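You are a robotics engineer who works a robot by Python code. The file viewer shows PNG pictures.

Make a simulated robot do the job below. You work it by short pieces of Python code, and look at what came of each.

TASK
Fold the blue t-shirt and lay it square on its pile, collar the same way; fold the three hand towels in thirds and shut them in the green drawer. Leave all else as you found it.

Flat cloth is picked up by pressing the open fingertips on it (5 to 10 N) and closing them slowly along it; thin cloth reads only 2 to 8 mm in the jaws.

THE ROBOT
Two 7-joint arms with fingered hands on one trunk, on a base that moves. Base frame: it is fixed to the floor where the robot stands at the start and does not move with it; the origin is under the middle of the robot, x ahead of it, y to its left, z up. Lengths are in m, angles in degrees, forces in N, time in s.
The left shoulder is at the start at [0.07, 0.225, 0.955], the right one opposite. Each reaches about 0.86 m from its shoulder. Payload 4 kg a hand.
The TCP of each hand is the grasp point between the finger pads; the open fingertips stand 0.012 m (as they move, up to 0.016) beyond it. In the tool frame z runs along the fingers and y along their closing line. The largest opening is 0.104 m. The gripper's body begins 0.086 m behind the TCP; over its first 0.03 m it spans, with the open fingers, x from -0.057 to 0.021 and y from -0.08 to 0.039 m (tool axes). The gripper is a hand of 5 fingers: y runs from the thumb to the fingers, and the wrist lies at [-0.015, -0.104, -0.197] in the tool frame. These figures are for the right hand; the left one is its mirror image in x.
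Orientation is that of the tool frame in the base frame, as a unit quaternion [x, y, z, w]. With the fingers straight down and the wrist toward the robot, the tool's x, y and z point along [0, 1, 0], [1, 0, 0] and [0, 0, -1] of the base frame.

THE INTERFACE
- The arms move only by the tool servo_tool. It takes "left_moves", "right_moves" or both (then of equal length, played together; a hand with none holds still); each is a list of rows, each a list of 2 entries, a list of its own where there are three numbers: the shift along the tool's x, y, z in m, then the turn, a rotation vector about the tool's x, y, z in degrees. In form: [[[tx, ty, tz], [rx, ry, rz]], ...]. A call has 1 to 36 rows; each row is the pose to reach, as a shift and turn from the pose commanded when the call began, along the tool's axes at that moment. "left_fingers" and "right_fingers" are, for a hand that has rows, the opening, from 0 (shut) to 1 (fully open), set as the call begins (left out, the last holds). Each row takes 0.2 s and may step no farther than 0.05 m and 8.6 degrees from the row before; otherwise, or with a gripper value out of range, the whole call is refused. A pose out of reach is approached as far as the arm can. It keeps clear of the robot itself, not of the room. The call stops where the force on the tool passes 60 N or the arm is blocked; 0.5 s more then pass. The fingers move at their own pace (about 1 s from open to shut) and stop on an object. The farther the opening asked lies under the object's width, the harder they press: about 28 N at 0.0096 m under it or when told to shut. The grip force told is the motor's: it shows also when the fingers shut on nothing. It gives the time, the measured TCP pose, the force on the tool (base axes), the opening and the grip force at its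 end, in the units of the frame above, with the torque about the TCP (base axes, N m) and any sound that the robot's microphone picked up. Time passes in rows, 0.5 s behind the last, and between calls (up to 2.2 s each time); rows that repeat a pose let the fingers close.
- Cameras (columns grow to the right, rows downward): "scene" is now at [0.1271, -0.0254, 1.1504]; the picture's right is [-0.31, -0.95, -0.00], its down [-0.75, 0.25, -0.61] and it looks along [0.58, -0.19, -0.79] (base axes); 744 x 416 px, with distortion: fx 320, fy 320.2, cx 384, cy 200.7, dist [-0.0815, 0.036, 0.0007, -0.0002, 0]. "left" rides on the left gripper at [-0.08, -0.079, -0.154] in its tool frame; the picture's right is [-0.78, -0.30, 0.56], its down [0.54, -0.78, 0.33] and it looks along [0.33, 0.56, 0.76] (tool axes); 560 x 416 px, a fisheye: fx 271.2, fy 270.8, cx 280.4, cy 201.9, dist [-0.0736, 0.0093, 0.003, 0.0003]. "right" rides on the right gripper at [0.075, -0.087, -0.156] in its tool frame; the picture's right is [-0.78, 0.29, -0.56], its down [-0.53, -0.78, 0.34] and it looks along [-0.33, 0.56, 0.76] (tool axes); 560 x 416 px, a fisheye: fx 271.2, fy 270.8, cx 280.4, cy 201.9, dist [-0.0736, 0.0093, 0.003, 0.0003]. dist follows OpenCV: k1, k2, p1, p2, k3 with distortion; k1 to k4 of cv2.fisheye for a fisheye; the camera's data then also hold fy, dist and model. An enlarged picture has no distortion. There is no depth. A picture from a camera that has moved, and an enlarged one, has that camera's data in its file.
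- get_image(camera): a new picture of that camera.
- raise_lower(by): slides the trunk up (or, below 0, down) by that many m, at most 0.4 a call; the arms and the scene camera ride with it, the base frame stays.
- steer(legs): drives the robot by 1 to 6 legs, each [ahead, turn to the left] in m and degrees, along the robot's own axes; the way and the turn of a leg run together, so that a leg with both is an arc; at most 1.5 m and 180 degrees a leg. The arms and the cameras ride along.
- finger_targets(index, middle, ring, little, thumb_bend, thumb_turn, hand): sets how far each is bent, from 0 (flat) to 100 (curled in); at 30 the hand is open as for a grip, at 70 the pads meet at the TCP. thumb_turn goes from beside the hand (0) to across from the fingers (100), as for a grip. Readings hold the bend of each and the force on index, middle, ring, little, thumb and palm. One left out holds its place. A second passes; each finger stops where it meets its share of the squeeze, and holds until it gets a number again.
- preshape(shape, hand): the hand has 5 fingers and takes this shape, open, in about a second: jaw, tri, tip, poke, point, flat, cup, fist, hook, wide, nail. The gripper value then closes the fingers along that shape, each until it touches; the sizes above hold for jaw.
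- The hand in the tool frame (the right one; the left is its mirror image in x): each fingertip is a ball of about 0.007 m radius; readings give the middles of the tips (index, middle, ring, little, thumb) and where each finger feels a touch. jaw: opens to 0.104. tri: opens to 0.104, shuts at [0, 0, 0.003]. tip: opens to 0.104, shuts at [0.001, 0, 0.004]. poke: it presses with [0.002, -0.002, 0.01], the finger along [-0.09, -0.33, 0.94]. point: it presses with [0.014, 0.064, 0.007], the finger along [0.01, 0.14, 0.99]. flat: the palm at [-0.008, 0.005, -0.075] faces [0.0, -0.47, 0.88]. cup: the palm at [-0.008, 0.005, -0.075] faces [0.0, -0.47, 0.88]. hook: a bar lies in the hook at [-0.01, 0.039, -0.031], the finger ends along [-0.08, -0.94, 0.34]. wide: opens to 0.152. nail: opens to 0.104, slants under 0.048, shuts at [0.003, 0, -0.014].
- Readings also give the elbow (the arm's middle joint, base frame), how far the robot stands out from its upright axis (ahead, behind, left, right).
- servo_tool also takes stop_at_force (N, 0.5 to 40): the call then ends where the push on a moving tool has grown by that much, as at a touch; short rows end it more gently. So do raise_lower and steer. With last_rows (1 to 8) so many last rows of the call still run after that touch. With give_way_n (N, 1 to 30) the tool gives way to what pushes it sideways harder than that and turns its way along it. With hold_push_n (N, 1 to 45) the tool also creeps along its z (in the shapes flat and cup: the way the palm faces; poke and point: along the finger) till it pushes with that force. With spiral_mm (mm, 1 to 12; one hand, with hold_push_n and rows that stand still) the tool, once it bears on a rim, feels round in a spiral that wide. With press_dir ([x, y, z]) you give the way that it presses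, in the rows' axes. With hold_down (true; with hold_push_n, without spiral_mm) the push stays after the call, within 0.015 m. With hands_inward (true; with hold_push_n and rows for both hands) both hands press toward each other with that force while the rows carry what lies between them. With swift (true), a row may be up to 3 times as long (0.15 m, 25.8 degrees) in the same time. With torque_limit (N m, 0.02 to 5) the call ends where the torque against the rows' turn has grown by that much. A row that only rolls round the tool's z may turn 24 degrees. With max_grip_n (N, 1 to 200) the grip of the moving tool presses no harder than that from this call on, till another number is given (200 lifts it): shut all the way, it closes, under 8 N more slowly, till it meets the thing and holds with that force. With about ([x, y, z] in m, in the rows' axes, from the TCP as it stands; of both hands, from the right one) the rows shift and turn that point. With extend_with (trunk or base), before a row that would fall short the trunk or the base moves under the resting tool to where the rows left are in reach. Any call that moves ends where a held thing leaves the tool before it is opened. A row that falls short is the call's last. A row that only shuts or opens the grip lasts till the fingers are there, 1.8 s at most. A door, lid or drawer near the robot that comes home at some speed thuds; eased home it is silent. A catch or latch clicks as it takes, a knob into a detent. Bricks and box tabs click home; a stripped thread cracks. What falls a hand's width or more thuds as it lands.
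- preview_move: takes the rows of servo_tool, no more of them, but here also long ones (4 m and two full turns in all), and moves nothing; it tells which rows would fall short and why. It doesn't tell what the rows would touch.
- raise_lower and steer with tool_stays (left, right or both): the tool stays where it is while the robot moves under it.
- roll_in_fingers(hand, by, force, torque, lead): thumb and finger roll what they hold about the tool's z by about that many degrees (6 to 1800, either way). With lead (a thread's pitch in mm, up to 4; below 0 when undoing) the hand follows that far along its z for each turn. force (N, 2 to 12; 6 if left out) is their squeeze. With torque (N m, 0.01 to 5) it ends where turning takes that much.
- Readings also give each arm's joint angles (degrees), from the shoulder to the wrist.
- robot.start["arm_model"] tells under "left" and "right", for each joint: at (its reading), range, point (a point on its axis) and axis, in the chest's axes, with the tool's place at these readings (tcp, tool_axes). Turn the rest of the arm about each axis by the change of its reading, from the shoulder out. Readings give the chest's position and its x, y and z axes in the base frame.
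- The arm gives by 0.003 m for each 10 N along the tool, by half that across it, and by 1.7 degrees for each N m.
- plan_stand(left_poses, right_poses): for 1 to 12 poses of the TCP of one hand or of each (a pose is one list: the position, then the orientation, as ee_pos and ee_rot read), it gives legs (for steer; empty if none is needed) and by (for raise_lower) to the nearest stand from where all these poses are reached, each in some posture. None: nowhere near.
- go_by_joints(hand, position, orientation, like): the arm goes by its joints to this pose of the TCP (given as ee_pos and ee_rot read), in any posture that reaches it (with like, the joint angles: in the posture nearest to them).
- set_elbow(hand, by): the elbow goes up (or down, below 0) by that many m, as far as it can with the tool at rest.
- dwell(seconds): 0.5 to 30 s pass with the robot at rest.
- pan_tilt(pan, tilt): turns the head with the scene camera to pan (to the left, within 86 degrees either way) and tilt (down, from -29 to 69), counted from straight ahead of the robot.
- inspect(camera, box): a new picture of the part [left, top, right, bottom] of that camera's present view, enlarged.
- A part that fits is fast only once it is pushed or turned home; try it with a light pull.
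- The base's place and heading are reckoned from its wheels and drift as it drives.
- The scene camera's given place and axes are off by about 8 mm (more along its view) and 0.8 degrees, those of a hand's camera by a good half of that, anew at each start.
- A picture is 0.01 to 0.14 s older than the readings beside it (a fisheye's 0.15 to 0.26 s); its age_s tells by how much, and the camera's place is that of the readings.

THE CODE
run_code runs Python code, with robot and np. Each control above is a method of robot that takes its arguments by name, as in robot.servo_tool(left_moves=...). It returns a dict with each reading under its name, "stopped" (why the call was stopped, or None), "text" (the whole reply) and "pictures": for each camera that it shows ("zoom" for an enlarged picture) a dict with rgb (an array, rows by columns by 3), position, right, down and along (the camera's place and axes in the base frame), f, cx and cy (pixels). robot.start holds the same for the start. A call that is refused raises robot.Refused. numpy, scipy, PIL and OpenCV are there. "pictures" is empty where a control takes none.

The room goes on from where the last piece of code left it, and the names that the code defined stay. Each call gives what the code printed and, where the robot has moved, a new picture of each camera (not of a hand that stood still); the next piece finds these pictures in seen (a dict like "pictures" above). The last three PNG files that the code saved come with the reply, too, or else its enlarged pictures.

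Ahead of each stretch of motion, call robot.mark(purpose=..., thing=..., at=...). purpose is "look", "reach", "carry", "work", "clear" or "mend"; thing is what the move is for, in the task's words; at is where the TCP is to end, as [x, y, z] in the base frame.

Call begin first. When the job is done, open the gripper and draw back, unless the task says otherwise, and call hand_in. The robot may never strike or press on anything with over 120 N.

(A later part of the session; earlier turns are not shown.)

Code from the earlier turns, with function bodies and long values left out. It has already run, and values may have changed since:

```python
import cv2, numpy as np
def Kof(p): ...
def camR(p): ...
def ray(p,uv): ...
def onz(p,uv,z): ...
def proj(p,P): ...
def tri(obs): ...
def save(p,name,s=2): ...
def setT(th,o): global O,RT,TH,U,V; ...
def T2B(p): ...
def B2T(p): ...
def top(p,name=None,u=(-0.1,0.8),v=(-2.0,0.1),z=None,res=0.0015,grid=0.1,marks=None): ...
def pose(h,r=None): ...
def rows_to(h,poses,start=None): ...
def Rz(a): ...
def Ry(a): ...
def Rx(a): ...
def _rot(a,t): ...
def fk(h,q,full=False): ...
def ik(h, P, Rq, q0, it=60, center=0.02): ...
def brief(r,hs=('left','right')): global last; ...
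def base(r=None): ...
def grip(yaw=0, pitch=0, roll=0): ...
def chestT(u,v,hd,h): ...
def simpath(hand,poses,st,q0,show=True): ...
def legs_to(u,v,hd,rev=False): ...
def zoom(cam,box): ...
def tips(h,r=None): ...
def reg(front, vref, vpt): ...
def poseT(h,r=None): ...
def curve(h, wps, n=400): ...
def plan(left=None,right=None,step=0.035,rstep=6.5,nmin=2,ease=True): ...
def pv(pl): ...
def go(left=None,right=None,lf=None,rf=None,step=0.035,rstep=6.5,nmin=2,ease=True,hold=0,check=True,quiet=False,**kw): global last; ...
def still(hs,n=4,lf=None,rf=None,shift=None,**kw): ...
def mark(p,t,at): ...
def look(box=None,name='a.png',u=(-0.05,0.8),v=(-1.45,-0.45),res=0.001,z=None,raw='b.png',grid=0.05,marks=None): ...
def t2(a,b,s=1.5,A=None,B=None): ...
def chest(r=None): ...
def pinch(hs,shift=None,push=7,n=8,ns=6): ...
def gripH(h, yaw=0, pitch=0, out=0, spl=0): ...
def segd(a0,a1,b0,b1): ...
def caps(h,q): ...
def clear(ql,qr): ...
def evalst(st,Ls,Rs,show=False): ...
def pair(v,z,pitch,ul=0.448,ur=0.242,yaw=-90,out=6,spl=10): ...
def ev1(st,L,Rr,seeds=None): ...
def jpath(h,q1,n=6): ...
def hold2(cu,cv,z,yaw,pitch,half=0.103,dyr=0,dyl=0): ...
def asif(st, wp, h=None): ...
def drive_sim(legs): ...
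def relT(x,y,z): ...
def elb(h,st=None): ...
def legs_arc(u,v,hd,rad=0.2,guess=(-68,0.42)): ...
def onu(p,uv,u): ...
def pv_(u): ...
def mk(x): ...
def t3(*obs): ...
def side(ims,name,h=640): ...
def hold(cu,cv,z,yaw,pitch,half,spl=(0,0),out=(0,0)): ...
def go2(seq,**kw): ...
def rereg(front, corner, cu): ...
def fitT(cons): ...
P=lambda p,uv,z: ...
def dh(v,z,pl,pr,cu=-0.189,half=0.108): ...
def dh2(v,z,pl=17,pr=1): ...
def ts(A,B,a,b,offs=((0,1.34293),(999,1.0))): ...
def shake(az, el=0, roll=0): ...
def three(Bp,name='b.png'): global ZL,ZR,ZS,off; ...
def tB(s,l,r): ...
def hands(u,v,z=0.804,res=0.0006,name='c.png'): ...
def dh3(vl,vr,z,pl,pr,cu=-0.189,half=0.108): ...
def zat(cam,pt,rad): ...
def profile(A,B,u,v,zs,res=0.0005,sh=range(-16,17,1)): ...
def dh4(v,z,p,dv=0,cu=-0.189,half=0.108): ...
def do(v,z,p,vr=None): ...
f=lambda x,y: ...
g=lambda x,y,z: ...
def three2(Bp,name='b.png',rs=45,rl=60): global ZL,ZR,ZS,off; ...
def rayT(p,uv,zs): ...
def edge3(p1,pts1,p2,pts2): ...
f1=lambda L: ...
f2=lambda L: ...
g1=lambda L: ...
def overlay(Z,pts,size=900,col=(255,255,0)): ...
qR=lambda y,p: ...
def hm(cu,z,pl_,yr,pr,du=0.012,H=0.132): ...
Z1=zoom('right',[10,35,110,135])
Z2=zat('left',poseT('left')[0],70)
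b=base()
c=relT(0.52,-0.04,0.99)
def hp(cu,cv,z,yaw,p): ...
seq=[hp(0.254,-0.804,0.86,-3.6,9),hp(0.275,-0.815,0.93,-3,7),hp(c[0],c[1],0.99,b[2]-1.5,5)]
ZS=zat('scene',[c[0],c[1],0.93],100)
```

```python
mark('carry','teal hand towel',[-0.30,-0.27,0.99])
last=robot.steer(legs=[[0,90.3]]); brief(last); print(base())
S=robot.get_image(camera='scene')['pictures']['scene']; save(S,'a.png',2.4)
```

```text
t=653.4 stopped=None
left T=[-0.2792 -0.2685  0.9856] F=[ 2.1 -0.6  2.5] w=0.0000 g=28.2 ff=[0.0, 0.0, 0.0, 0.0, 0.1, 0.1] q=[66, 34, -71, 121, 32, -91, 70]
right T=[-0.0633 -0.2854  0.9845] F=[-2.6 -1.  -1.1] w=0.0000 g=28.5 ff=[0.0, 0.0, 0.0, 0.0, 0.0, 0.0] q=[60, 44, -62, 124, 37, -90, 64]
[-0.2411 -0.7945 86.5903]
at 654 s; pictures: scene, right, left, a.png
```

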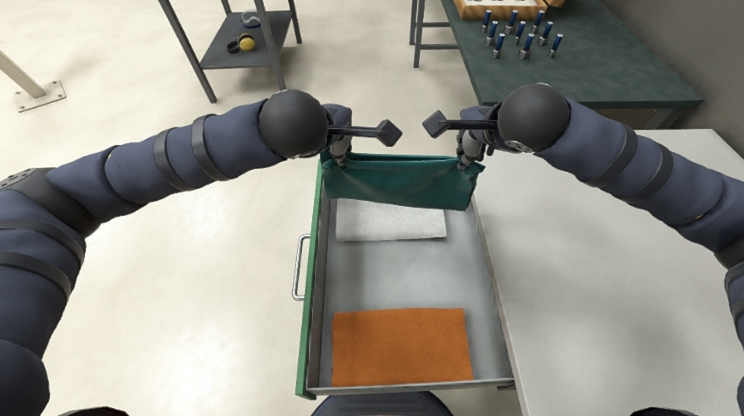

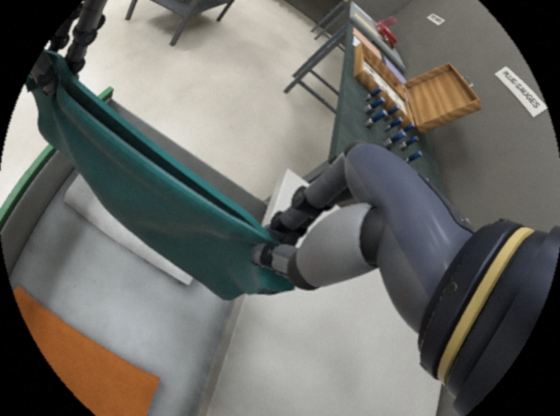

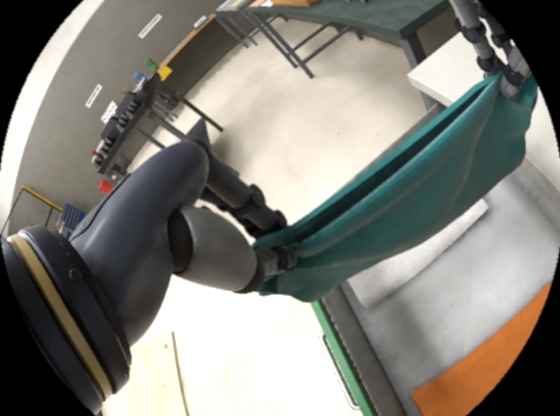

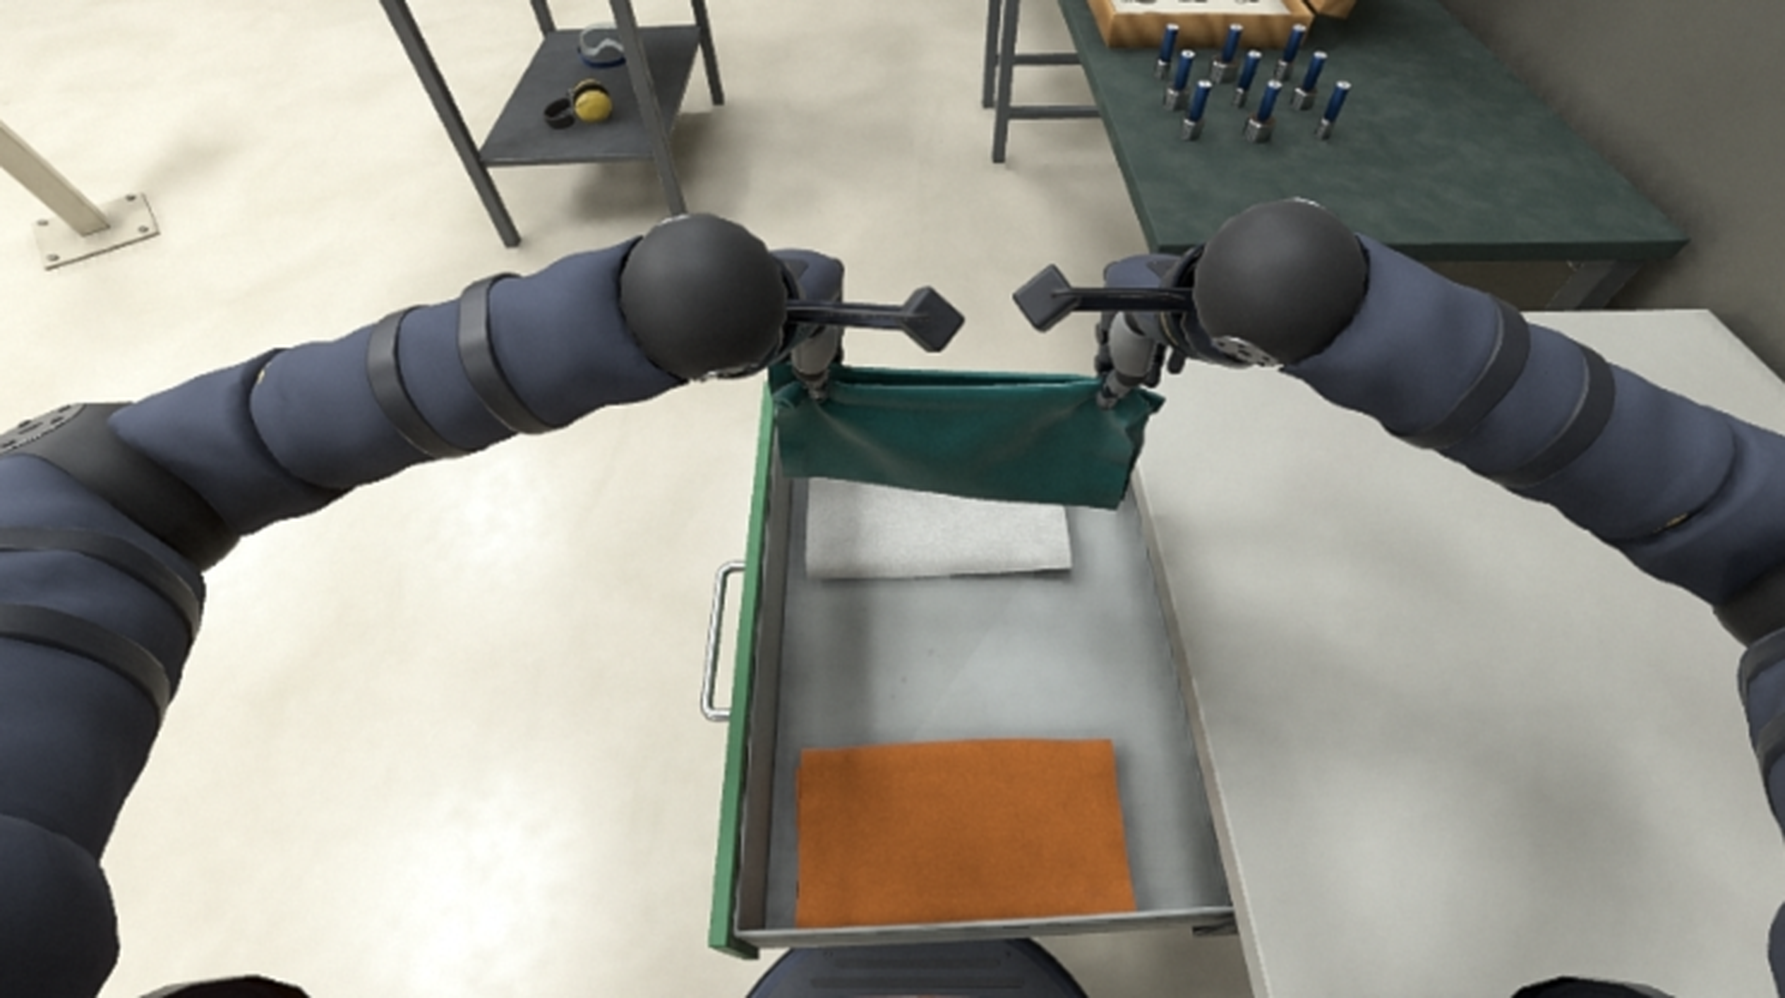

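```python
fitT([(P(S,(1708/2.4,310/2.4),0.80),0.762,0),(P(S,(1540/2.4,311/2.4),0.80),None,0),(P(S,(1146/2.4,475/2.4),0.80),0.001,None),(P(S,(1272/2.4,990/2.4),0.80),0.001,None),(P(S,(736/2.4,936/2.4),0.745),-0.369,-0.596),(P(S,(1232/2.4,912/2.4),0.745),None,-0.597)])
print(poseT('left')[0],poseT('right')[0])
S,Z=look(u=(-0.45,0.1),v=(-0.65,-0.05),res=0.0007,z=0.652,raw=None,box=[285,150,530,410])
for px in [(783,477),(1118,507)]:
    print([B2T(P(S,(px[0]/2.4,px[1]/2.4),z)).round(3) for z in (0.83,0.85,0.87)])
```

```text
turn -0.97 res [-0.006 -0.003  0.002  0.005  0.002 -0.001  0.001  0.   ]
base [-0.2398 -0.7824 87.5609]
[-0.2869 -0.2571  0.9856] [-0.0706 -0.2704  0.9845]
[array([-0.342, -0.231,  0.83 ]), array([-0.338, -0.245,  0.85 ]), array([-0.334, -0.26 ,  0.87 ])]
[array([-0.039, -0.277,  0.83 ]), array([-0.046, -0.29 ,  0.85 ]), array([-0.053, -0.304,  0.87 ])]
at 657 s; pictures: a.png
```

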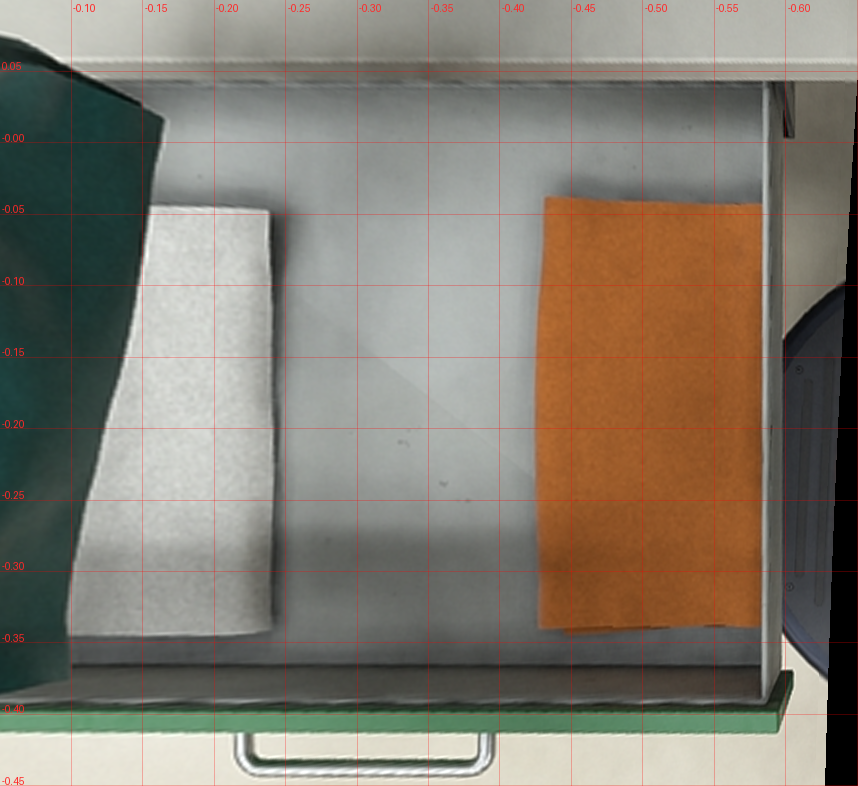

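```python
ZS=zoom('scene',[310,135,500,235]); ZL=zoom('left',[230,40,559,330]); ZR=zoom('right',[5,30,330,330])
off=side([ZS,ZL,ZR],'b.png',510); print(off)
Lp=robot.get_image(camera='left')['pictures']['left']; Rp=robot.get_image(camera='right')['pictures']['right']
print(side([Lp,Rp],'c.png',728))
```

```text
[(0, 1.223021582733813), (909, 0.9107142857142857), (1419, 0.9107142857142857)]
[(0, 1.75), (980, 1.75)]
at 661 s; pictures: b.png, c.png
```

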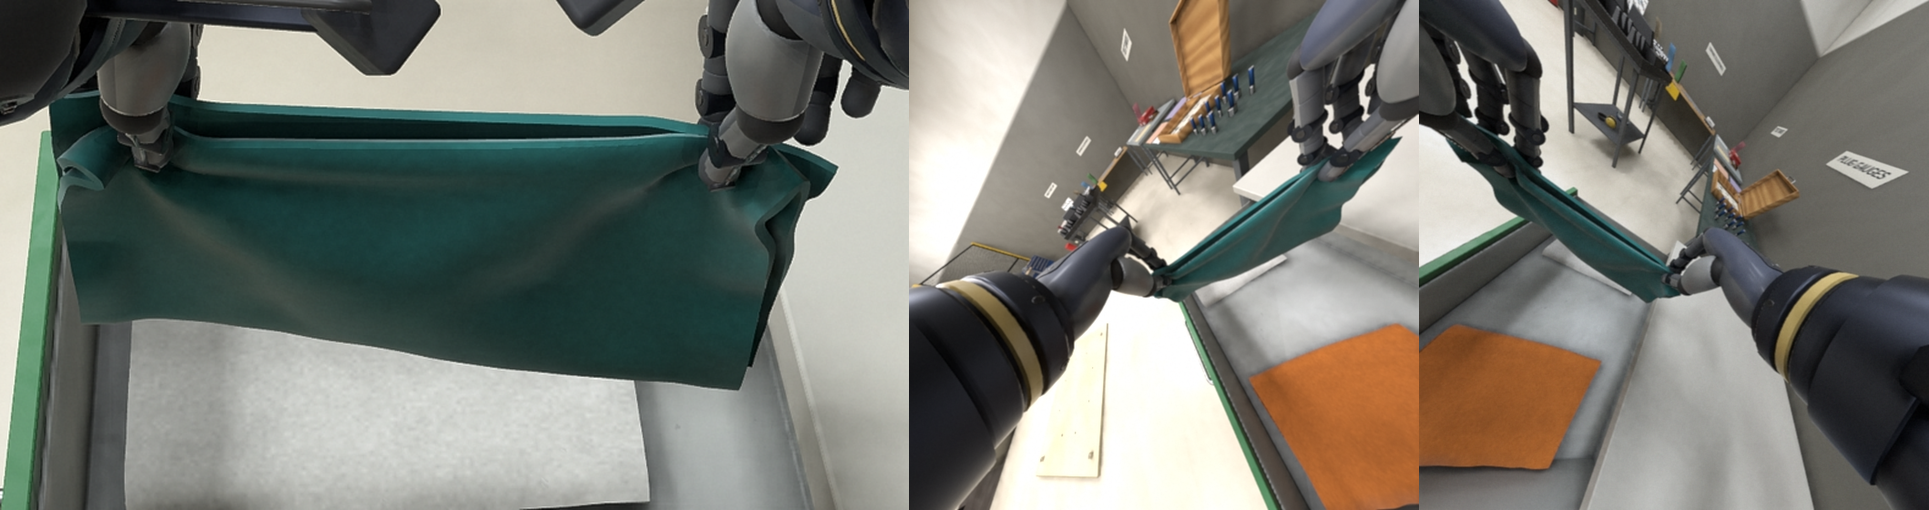

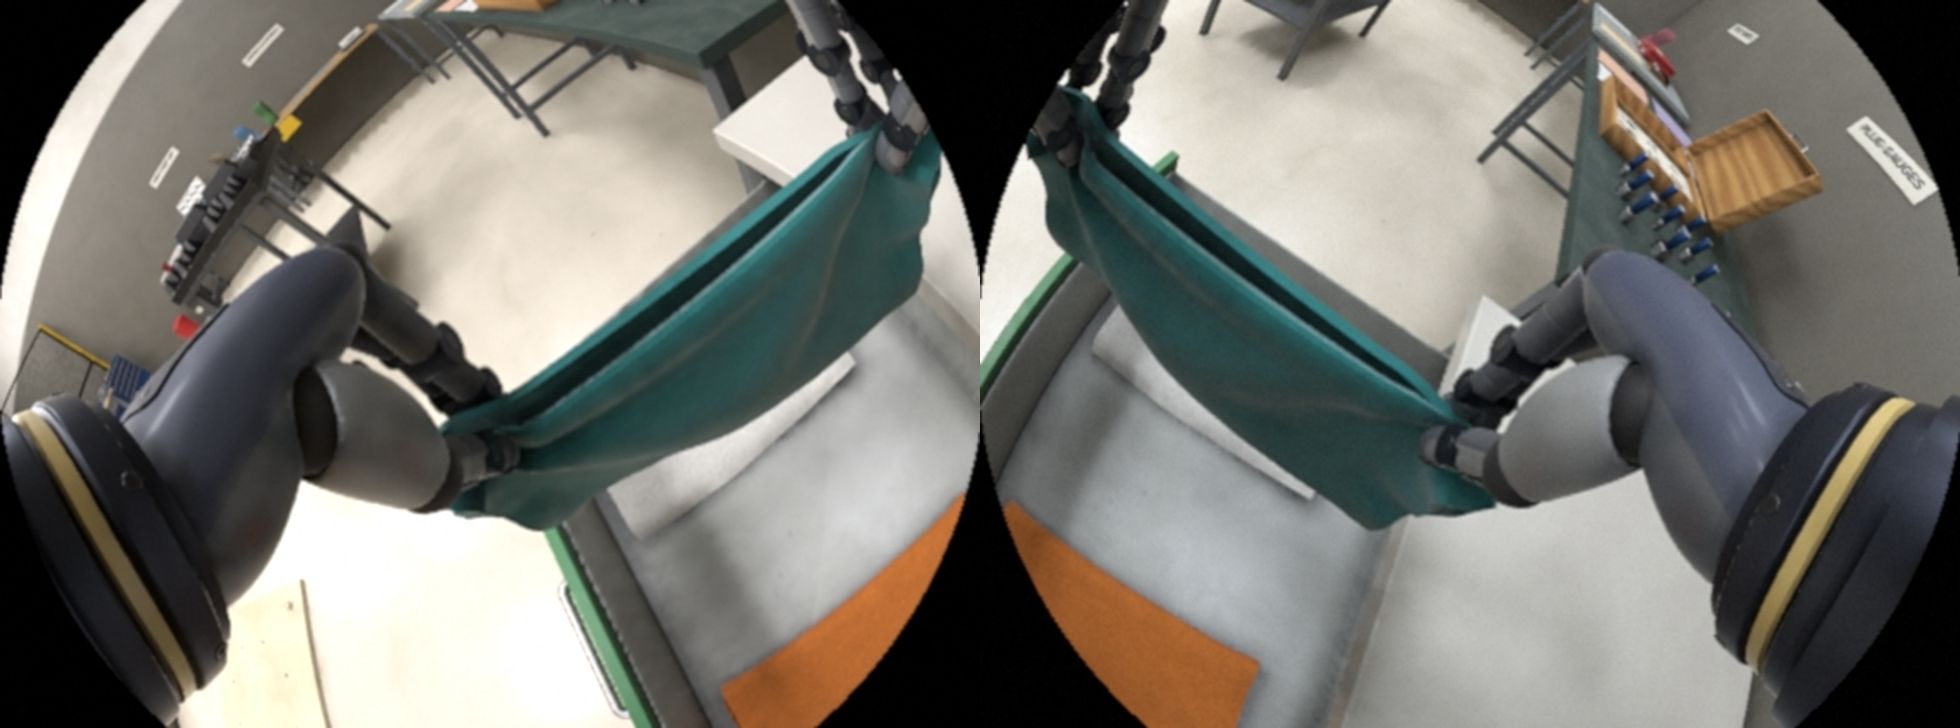

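```python
def dh5(v,z,p,cu=-0.191,half=0.1085): return (([cu-half,v,z],gripH('left',90,p+3,0,4)),([cu+half,v-0.001,z],gripH('right',90,p,0,4)))
seq=[dh5(-0.247,0.89,2),dh5(-0.247,0.80,-1),dh5(-0.272,0.757,-6),dh5(-0.316,0.716,-12),dh5(-0.351,0.686,-17),dh5(-0.370,0.671,-19)]
mark('carry','teal hand towel',seq[-1][0][0])
go2(seq,step=0.02)
S,Z=look(u=(-0.45,0.1),v=(-0.65,-0.05),res=0.0007,z=0.655,box=[285,150,530,410])
ZL=zoom('left',[200,20,559,400]); ZR=zoom('right',[0,20,360,400])
```

```text
t=665.7 stopped=None
left T=[-0.2988 -0.3696  0.6716] F=[ 3.4 -0.2  3.2] w=0.0000 g=27.8 ff=[0.0, 0.0, 0.0, 0.0, 0.0, 0.1] q=[39, 30, -85, 98, 22, -69, 77]
right T=[-0.0826 -0.3708  0.671 ] F=[-1.4 -0.3 -0.6] w=0.0000 g=27.8 ff=[0.0, 0.0, 0.1, 0.1, 0.0, 0.1] q=[35, 38, -76, 98, 29, -64, 60]
  | left joints allow a turn about the tool's z of: [50.0, -140.0] | right joints allow a turn about the tool's z of: [160.0, -150.0]
at 668 s; pictures: scene, right, left, a.png, b.png
```

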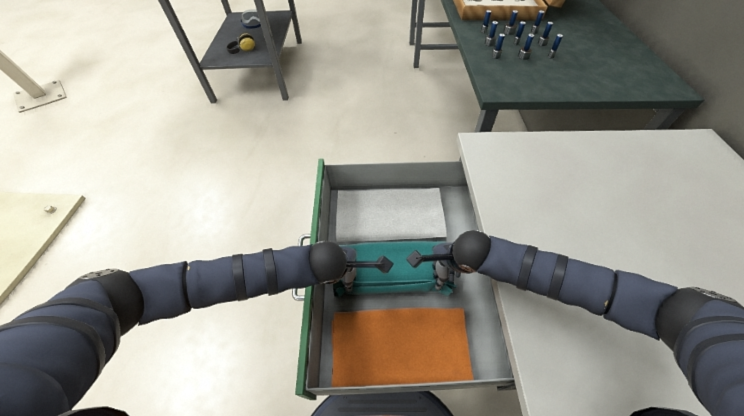

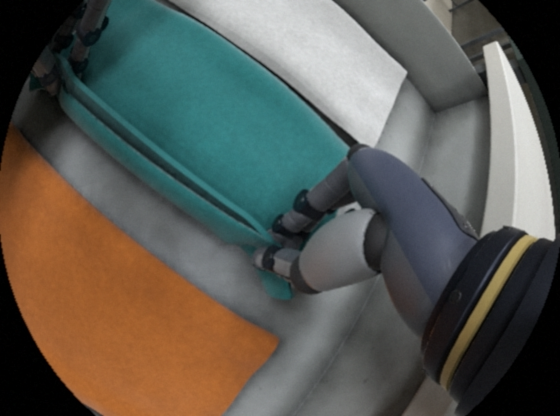

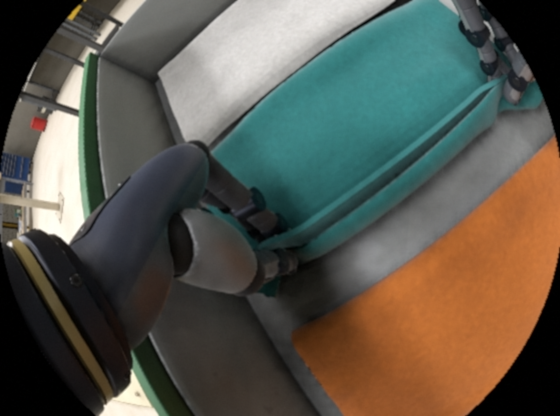

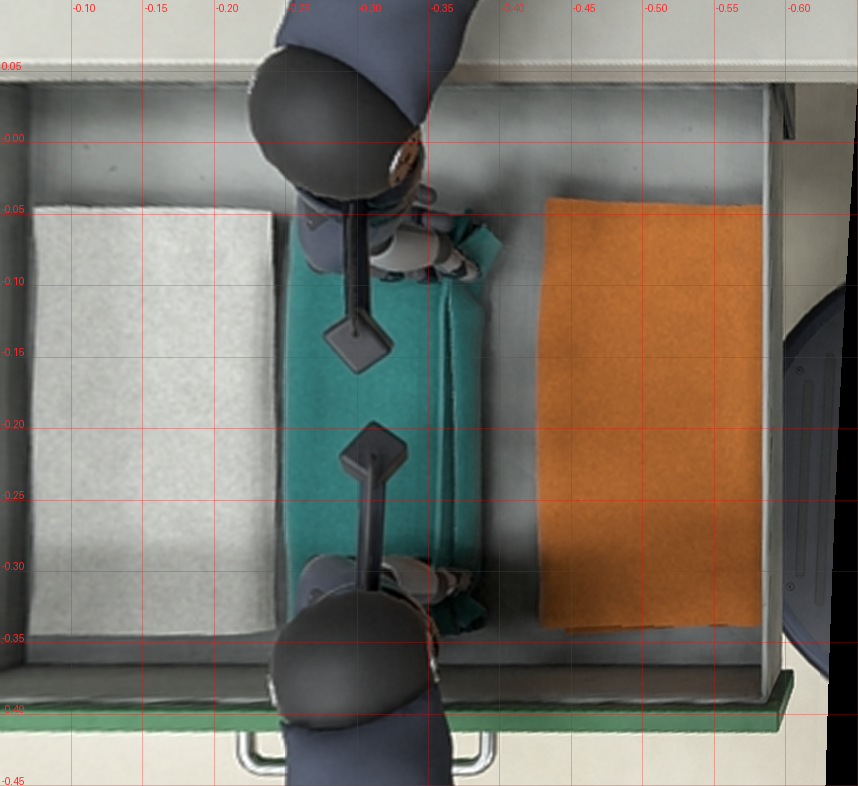

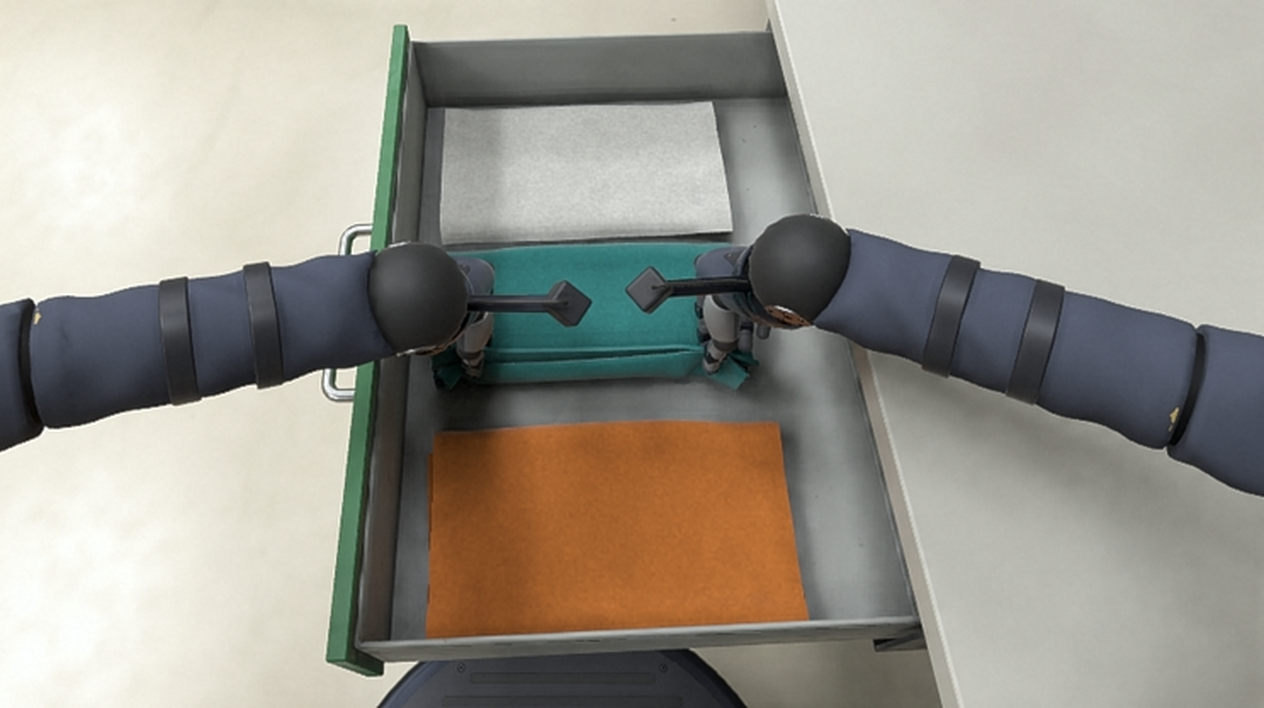

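```python
seq=[dh5(-0.380,0.677,-19),dh5(-0.392,0.695,-17),dh5(-0.394,0.75,-10),(([-0.315,-0.40,0.83],gripH('left',82,6,0,4)),([-0.075,-0.41,0.84],gripH('right',90,2,0,4)))]
mark('clear','teal hand towel',seq[-1][0][0])
go2(seq[:2],step=0.007,lf=0.32,rf=0.32,ease=False,quiet=True)
go2(seq[2:],step=0.03)
S,Z=look(u=(-0.45,0.1),v=(-0.65,-0.05),res=0.0007,z=0.655,box=[285,150,530,410])
hands((-0.37,-0.01),(-0.47,-0.20),z=0.655,res=0.0005)
```

```text
t=672.0 stopped=None
left T=[-0.3154 -0.4006  0.8304] F=[-2.  -2.6  1. ] w=0.0354 g=0.0 ff=[0.0, 0.0, 0.0, 0.0, 0.1, 0.1] q=[42, 43, -88, 134, 1, -85, 81]
right T=[-0.0754 -0.4109  0.8399] F=[-0.9 -0.3 -1.4] w=0.0353 g=0.1 ff=[0.0, 0.1, 0.1, 0.0, 0.0, 0.0] q=[34, 52, -74, 137, 9, -82, 74]
  | left joints allow a turn about the tool's z of: [80.0, -70.0] | right joints allow a turn about the tool's z of: [40.0, -280.0]
at 672 s; pictures: scene, right, left, a.png, b.png, c.png
```

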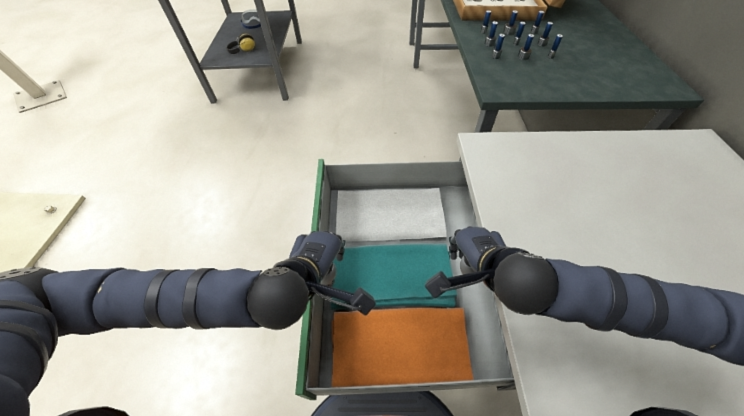

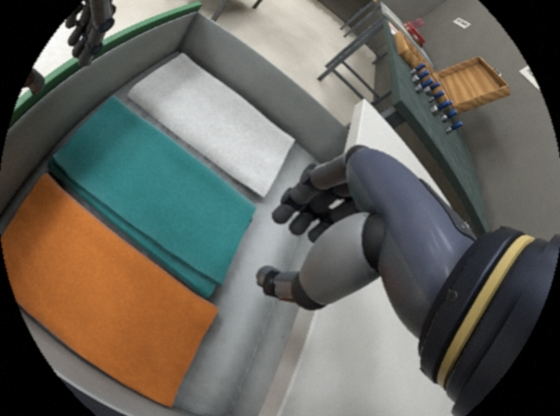

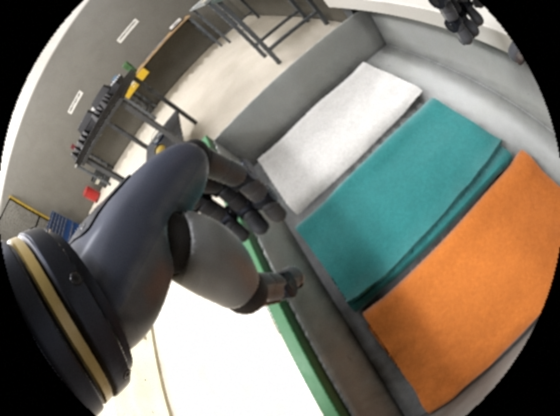

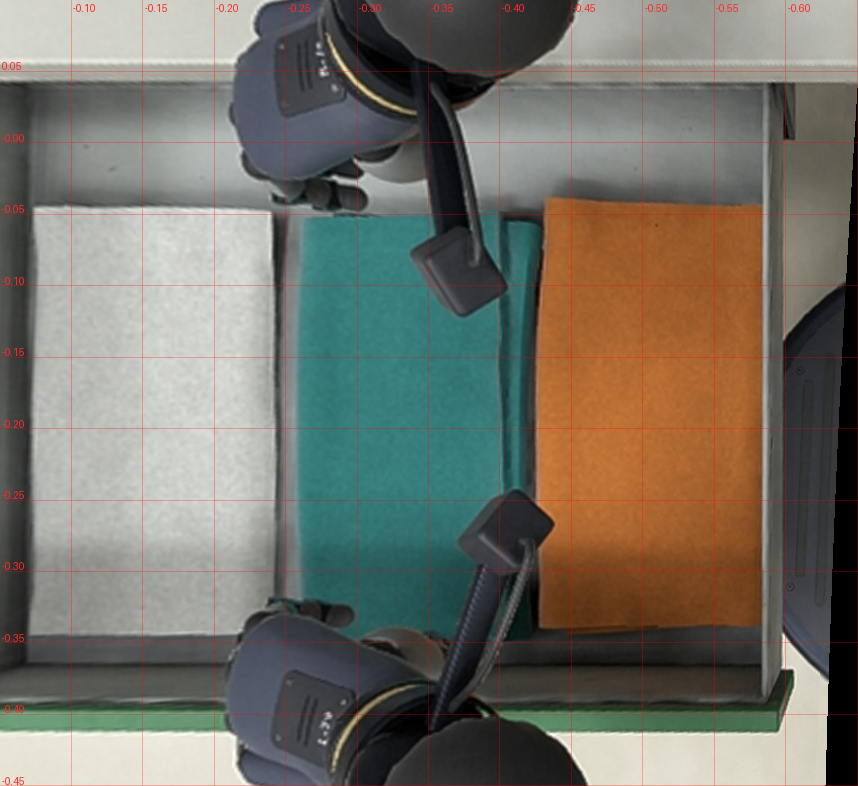

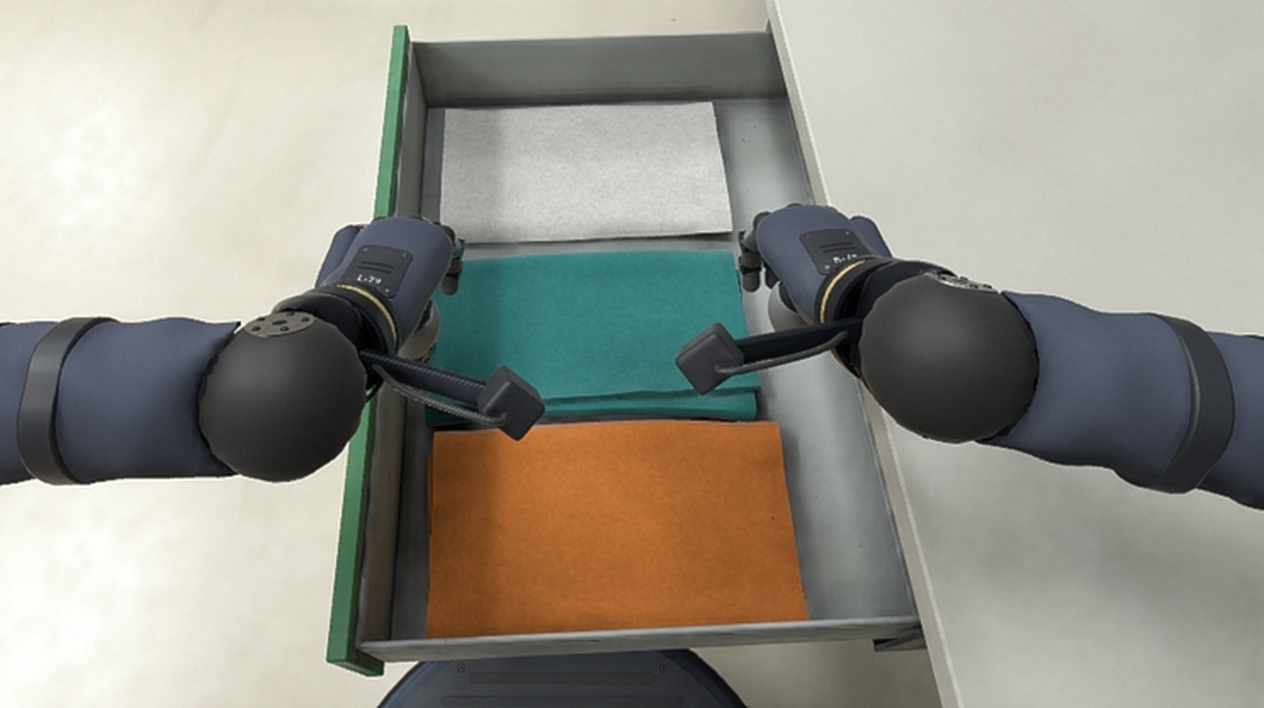

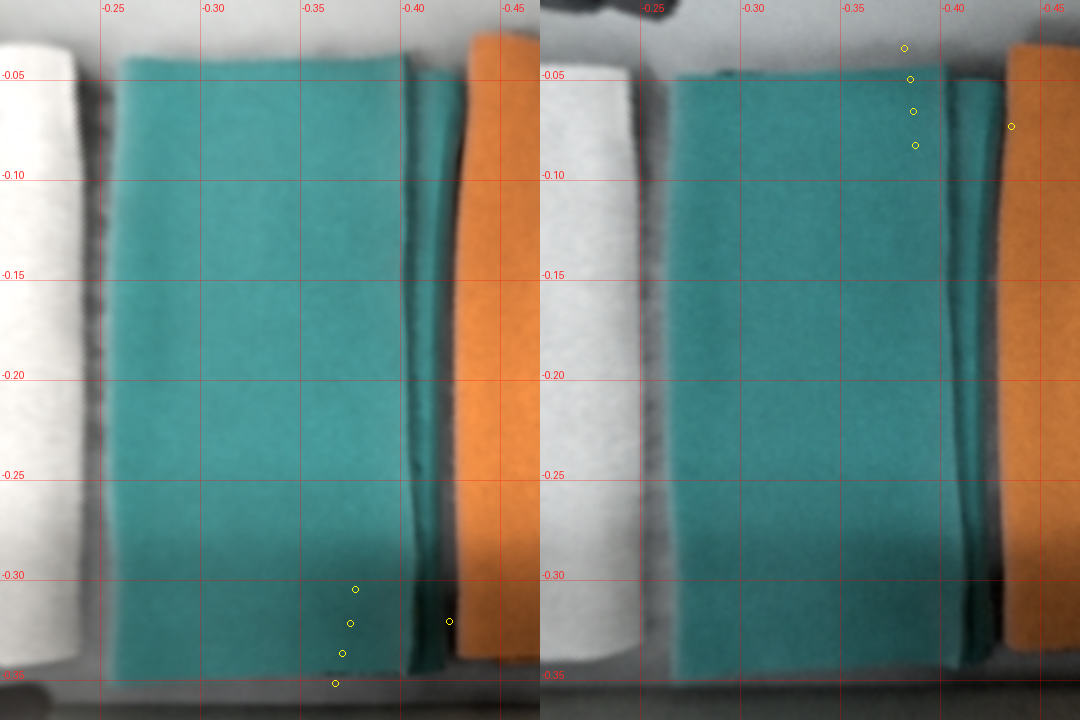

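```python
for px in [(344,240),(327,385)]: print(B2T(P(Z,(px[0]/1.7,px[1]/1.7),0.691)).round(4))
for px in [(394,28),(327,660),(408,28),(343,660)]: print('front',B2T(P(Z,(px[0]/1.7,px[1]/1.7),0.767)).round(4))
print([l for l in last['text'].split('\n') if 'trunk' in l or 'stands' in l])
Hd=np.array([-0.422,-0.343,0.686])
Lw=[([-0.41,-0.375,0.845],grip(52,22)),([-0.478,-0.348,0.775],grip(15,42)),([-0.455,-0.344,0.714],grip(4,49)),(Hd,grip(3,50))]
print(pv(plan(left=Lw)))
print(pv(plan(left=Lw+[([-0.25,-0.343,0.686],grip(3,50)),([-0.036,-0.343,0.686],grip(3,50))])))
```

```text
[-0.4284 -0.2536  0.691 ]
[-0.4273 -0.3945  0.691 ]
front [-0.3837 -0.0514  0.767 ]
front [-0.3844 -0.6025  0.767 ]
front [-0.3694 -0.052   0.767 ]
front [-0.3742 -0.6029  0.767 ]
['trunk travel left (down, up): [-0.702, 0.238]', 'stands out: [0.44, 0.27, 0.5, 0.54]']
['every row is in reach']
['every row is in reach']
at 672 s; pictures: scene
```

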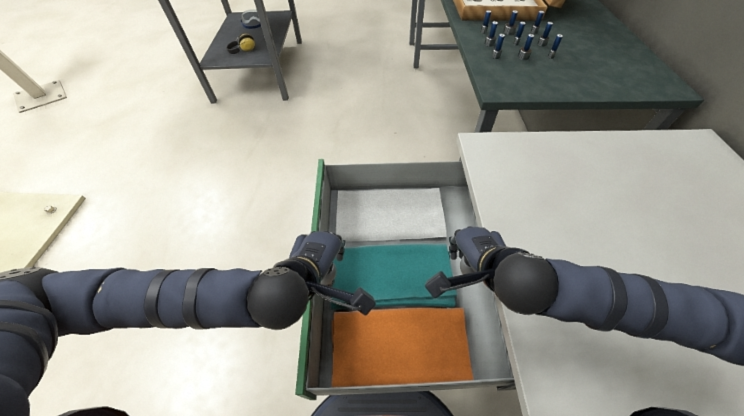

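```python
Rw=[([-0.05,-0.415,0.88],grip(88,5)),([-0.01,-0.42,0.93],grip(84,9)),([0.015,-0.42,0.96],grip(80,12))]
mark('reach','green drawer',Hd)
go(Lw[:3],Rw,step=0.03,rstep=7)
print(B2T(tips('left')).round(3))
ZL=zat('left',[-0.427,-0.343,0.691],90); ZS=zat('scene',[-0.43,-0.33,0.70],50)
bar=[(-0.427,v,0.691) for v in np.linspace(-0.255,-0.395,8)]
side([overlay(ZL,bar,680),overlay(ZS,bar,680)],'b.png',680)
```

```text
NOT RUN ['right hand would fall short: row 5, 6, 7, 8, 9, 10, 11, 12, 13, 14 (row 5: joint 4 at its end (1 is at the shoulder); short by 0.004 m and 0.0 degrees; the last pose is in reach with the trunk moved by 0.1 m; with extend_with the robot looks for a place from which the rows are in reach)']
Traceback (most recent call last):
  File "code247", line 3, in <module>
    go(Lw[:3],Rw,step=0.03,rstep=7)
    ~~^^^^^^^^^^^^^^^^^^^^^^^^^^^^^
  File "code15", line 43, in go
    print('NOT RUN',ls); raise RuntimeError('short')
                         ^^^^^^^^^^^^^^^^^^^^^^^^^^^
RuntimeError: short
at 672 s; pictures: scene
```

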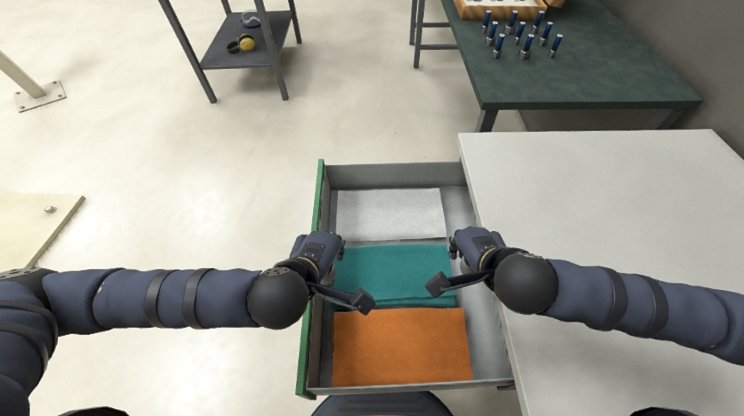

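```python
Rw=[([-0.04,-0.39,0.87],grip(86,3)),([0.03,-0.36,0.905],grip(80,5)),([0.08,-0.345,0.93],grip(76,6))]
mark('reach','green drawer',Hd)
go(Lw[:3],Rw,step=0.03,rstep=7)
print(B2T(tips('left')).round(3))
ZL=zat('left',[-0.427,-0.343,0.691],90); ZS=zat('scene',[-0.43,-0.33,0.70],50)
bar=[(-0.427,v,0.691) for v in np.linspace(-0.255,-0.395,8)]
side([overlay(ZL,bar,680),overlay(ZS,bar,680)],'b.png',680)
```

```text
t=676.3 stopped=None
left T=[-0.4538 -0.3435  0.7132] F=[ 0.9 -5.1  3.6] w=0.0354 g=0.0 ff=[0.0, 0.1, 0.0, 0.0, 0.1, 0.0] q=[22, 37, -41, 43, -36, 87, 53]
right T=[ 0.0809 -0.3454  0.9298] F=[-0.8 -0.3 -0.6] w=0.0353 g=0.0 ff=[0.1, 0.0, 0.1, 0.1, 0.0, 0.0] q=[41, 76, -58, 136, 29, -73, 77]
  | left joints allow a turn about the tool's z of: [360.0, -290.0] | right joints allow a turn about the tool's z of: [90.0, -240.0]
[[-0.435 -0.348  0.729]
 [-0.437 -0.331  0.728]
 [-0.439 -0.315  0.731]
 [-0.449 -0.3    0.741]
 [-0.469 -0.344  0.693]]
at 676 s; pictures: scene, right, left, b.png
```

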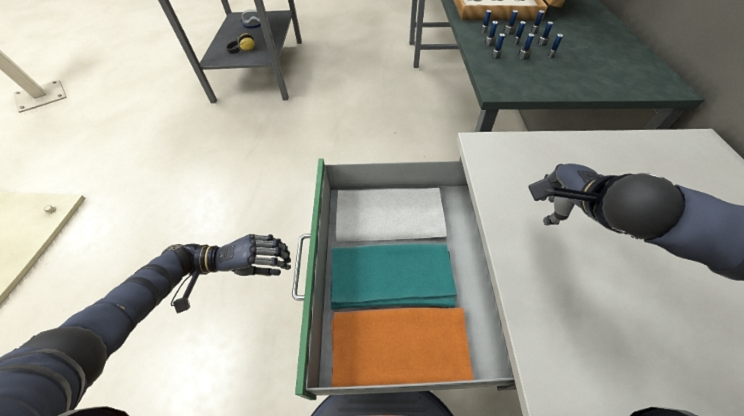

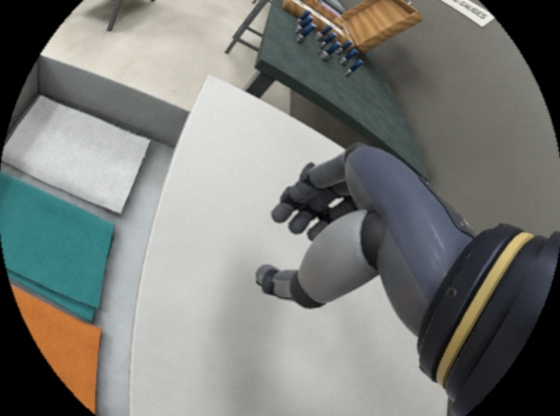

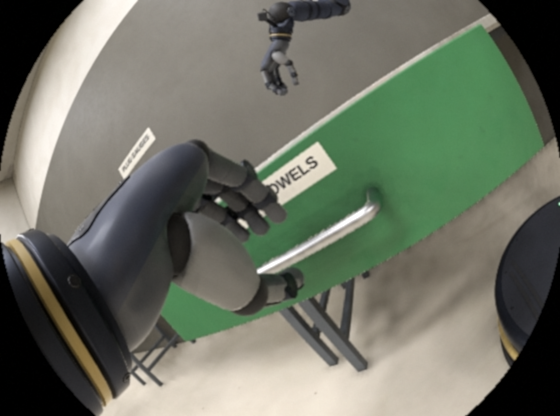

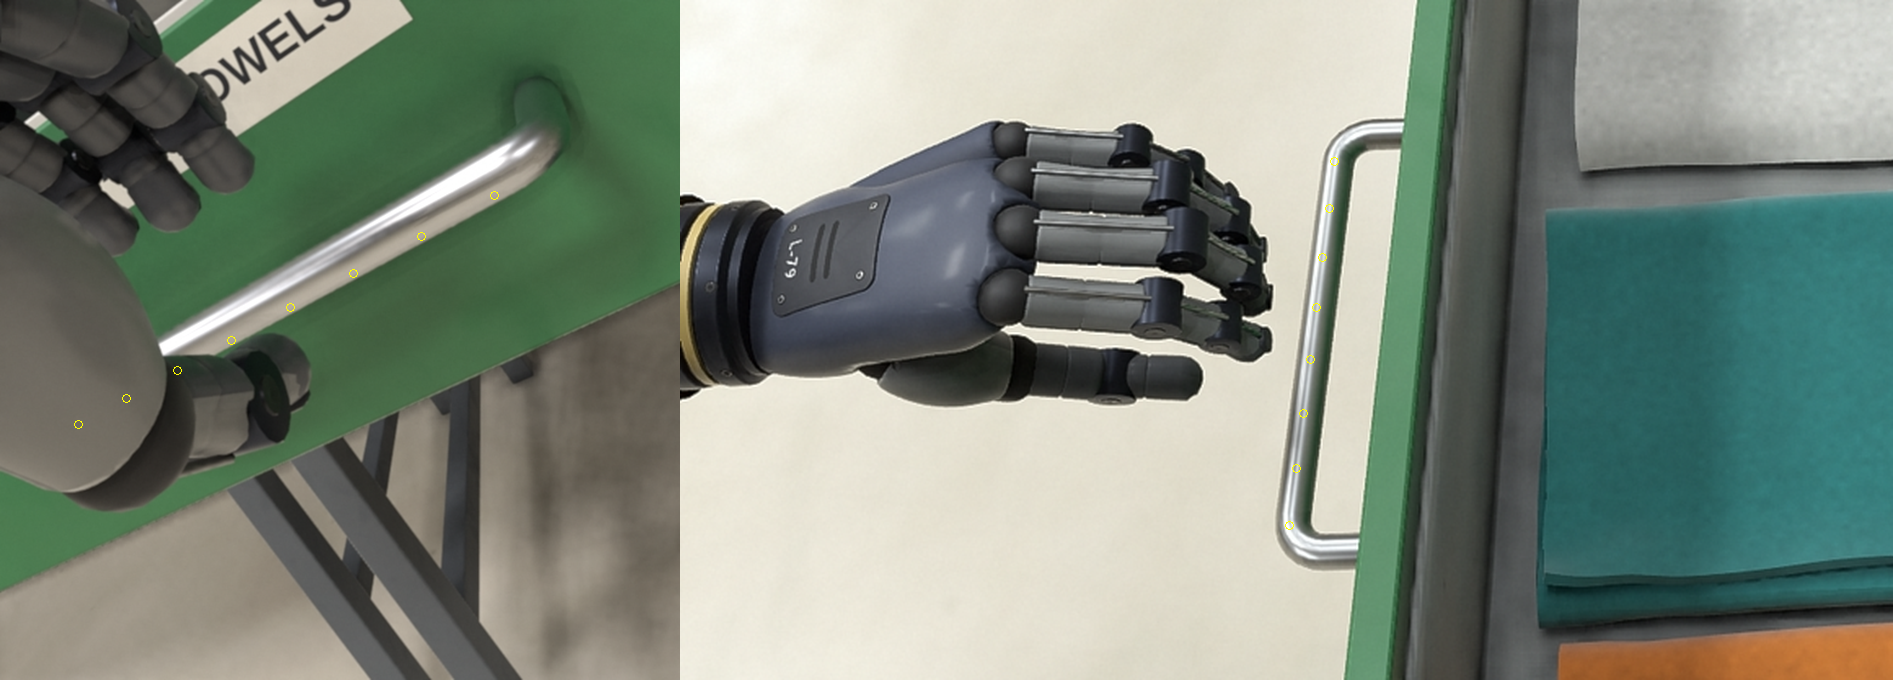

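```python
S,Z=look(u=(-0.42,0.08),v=(-0.63,-0.04),res=0.0006,z=0.657,box=[300,175,500,400])
Zr=zoom('right',[0,80,200,400]); save(Zr,'c.png',1.6)
print('bar',t3((ZL,(545,150),680/560),(ZS,(1290-680,540),680/417)))
```

```text
bar (array([-0.4247, -0.406 ,  0.6953]), [0.0041, 0.0041])
at 676 s; pictures: a.png, b.png, c.png
```

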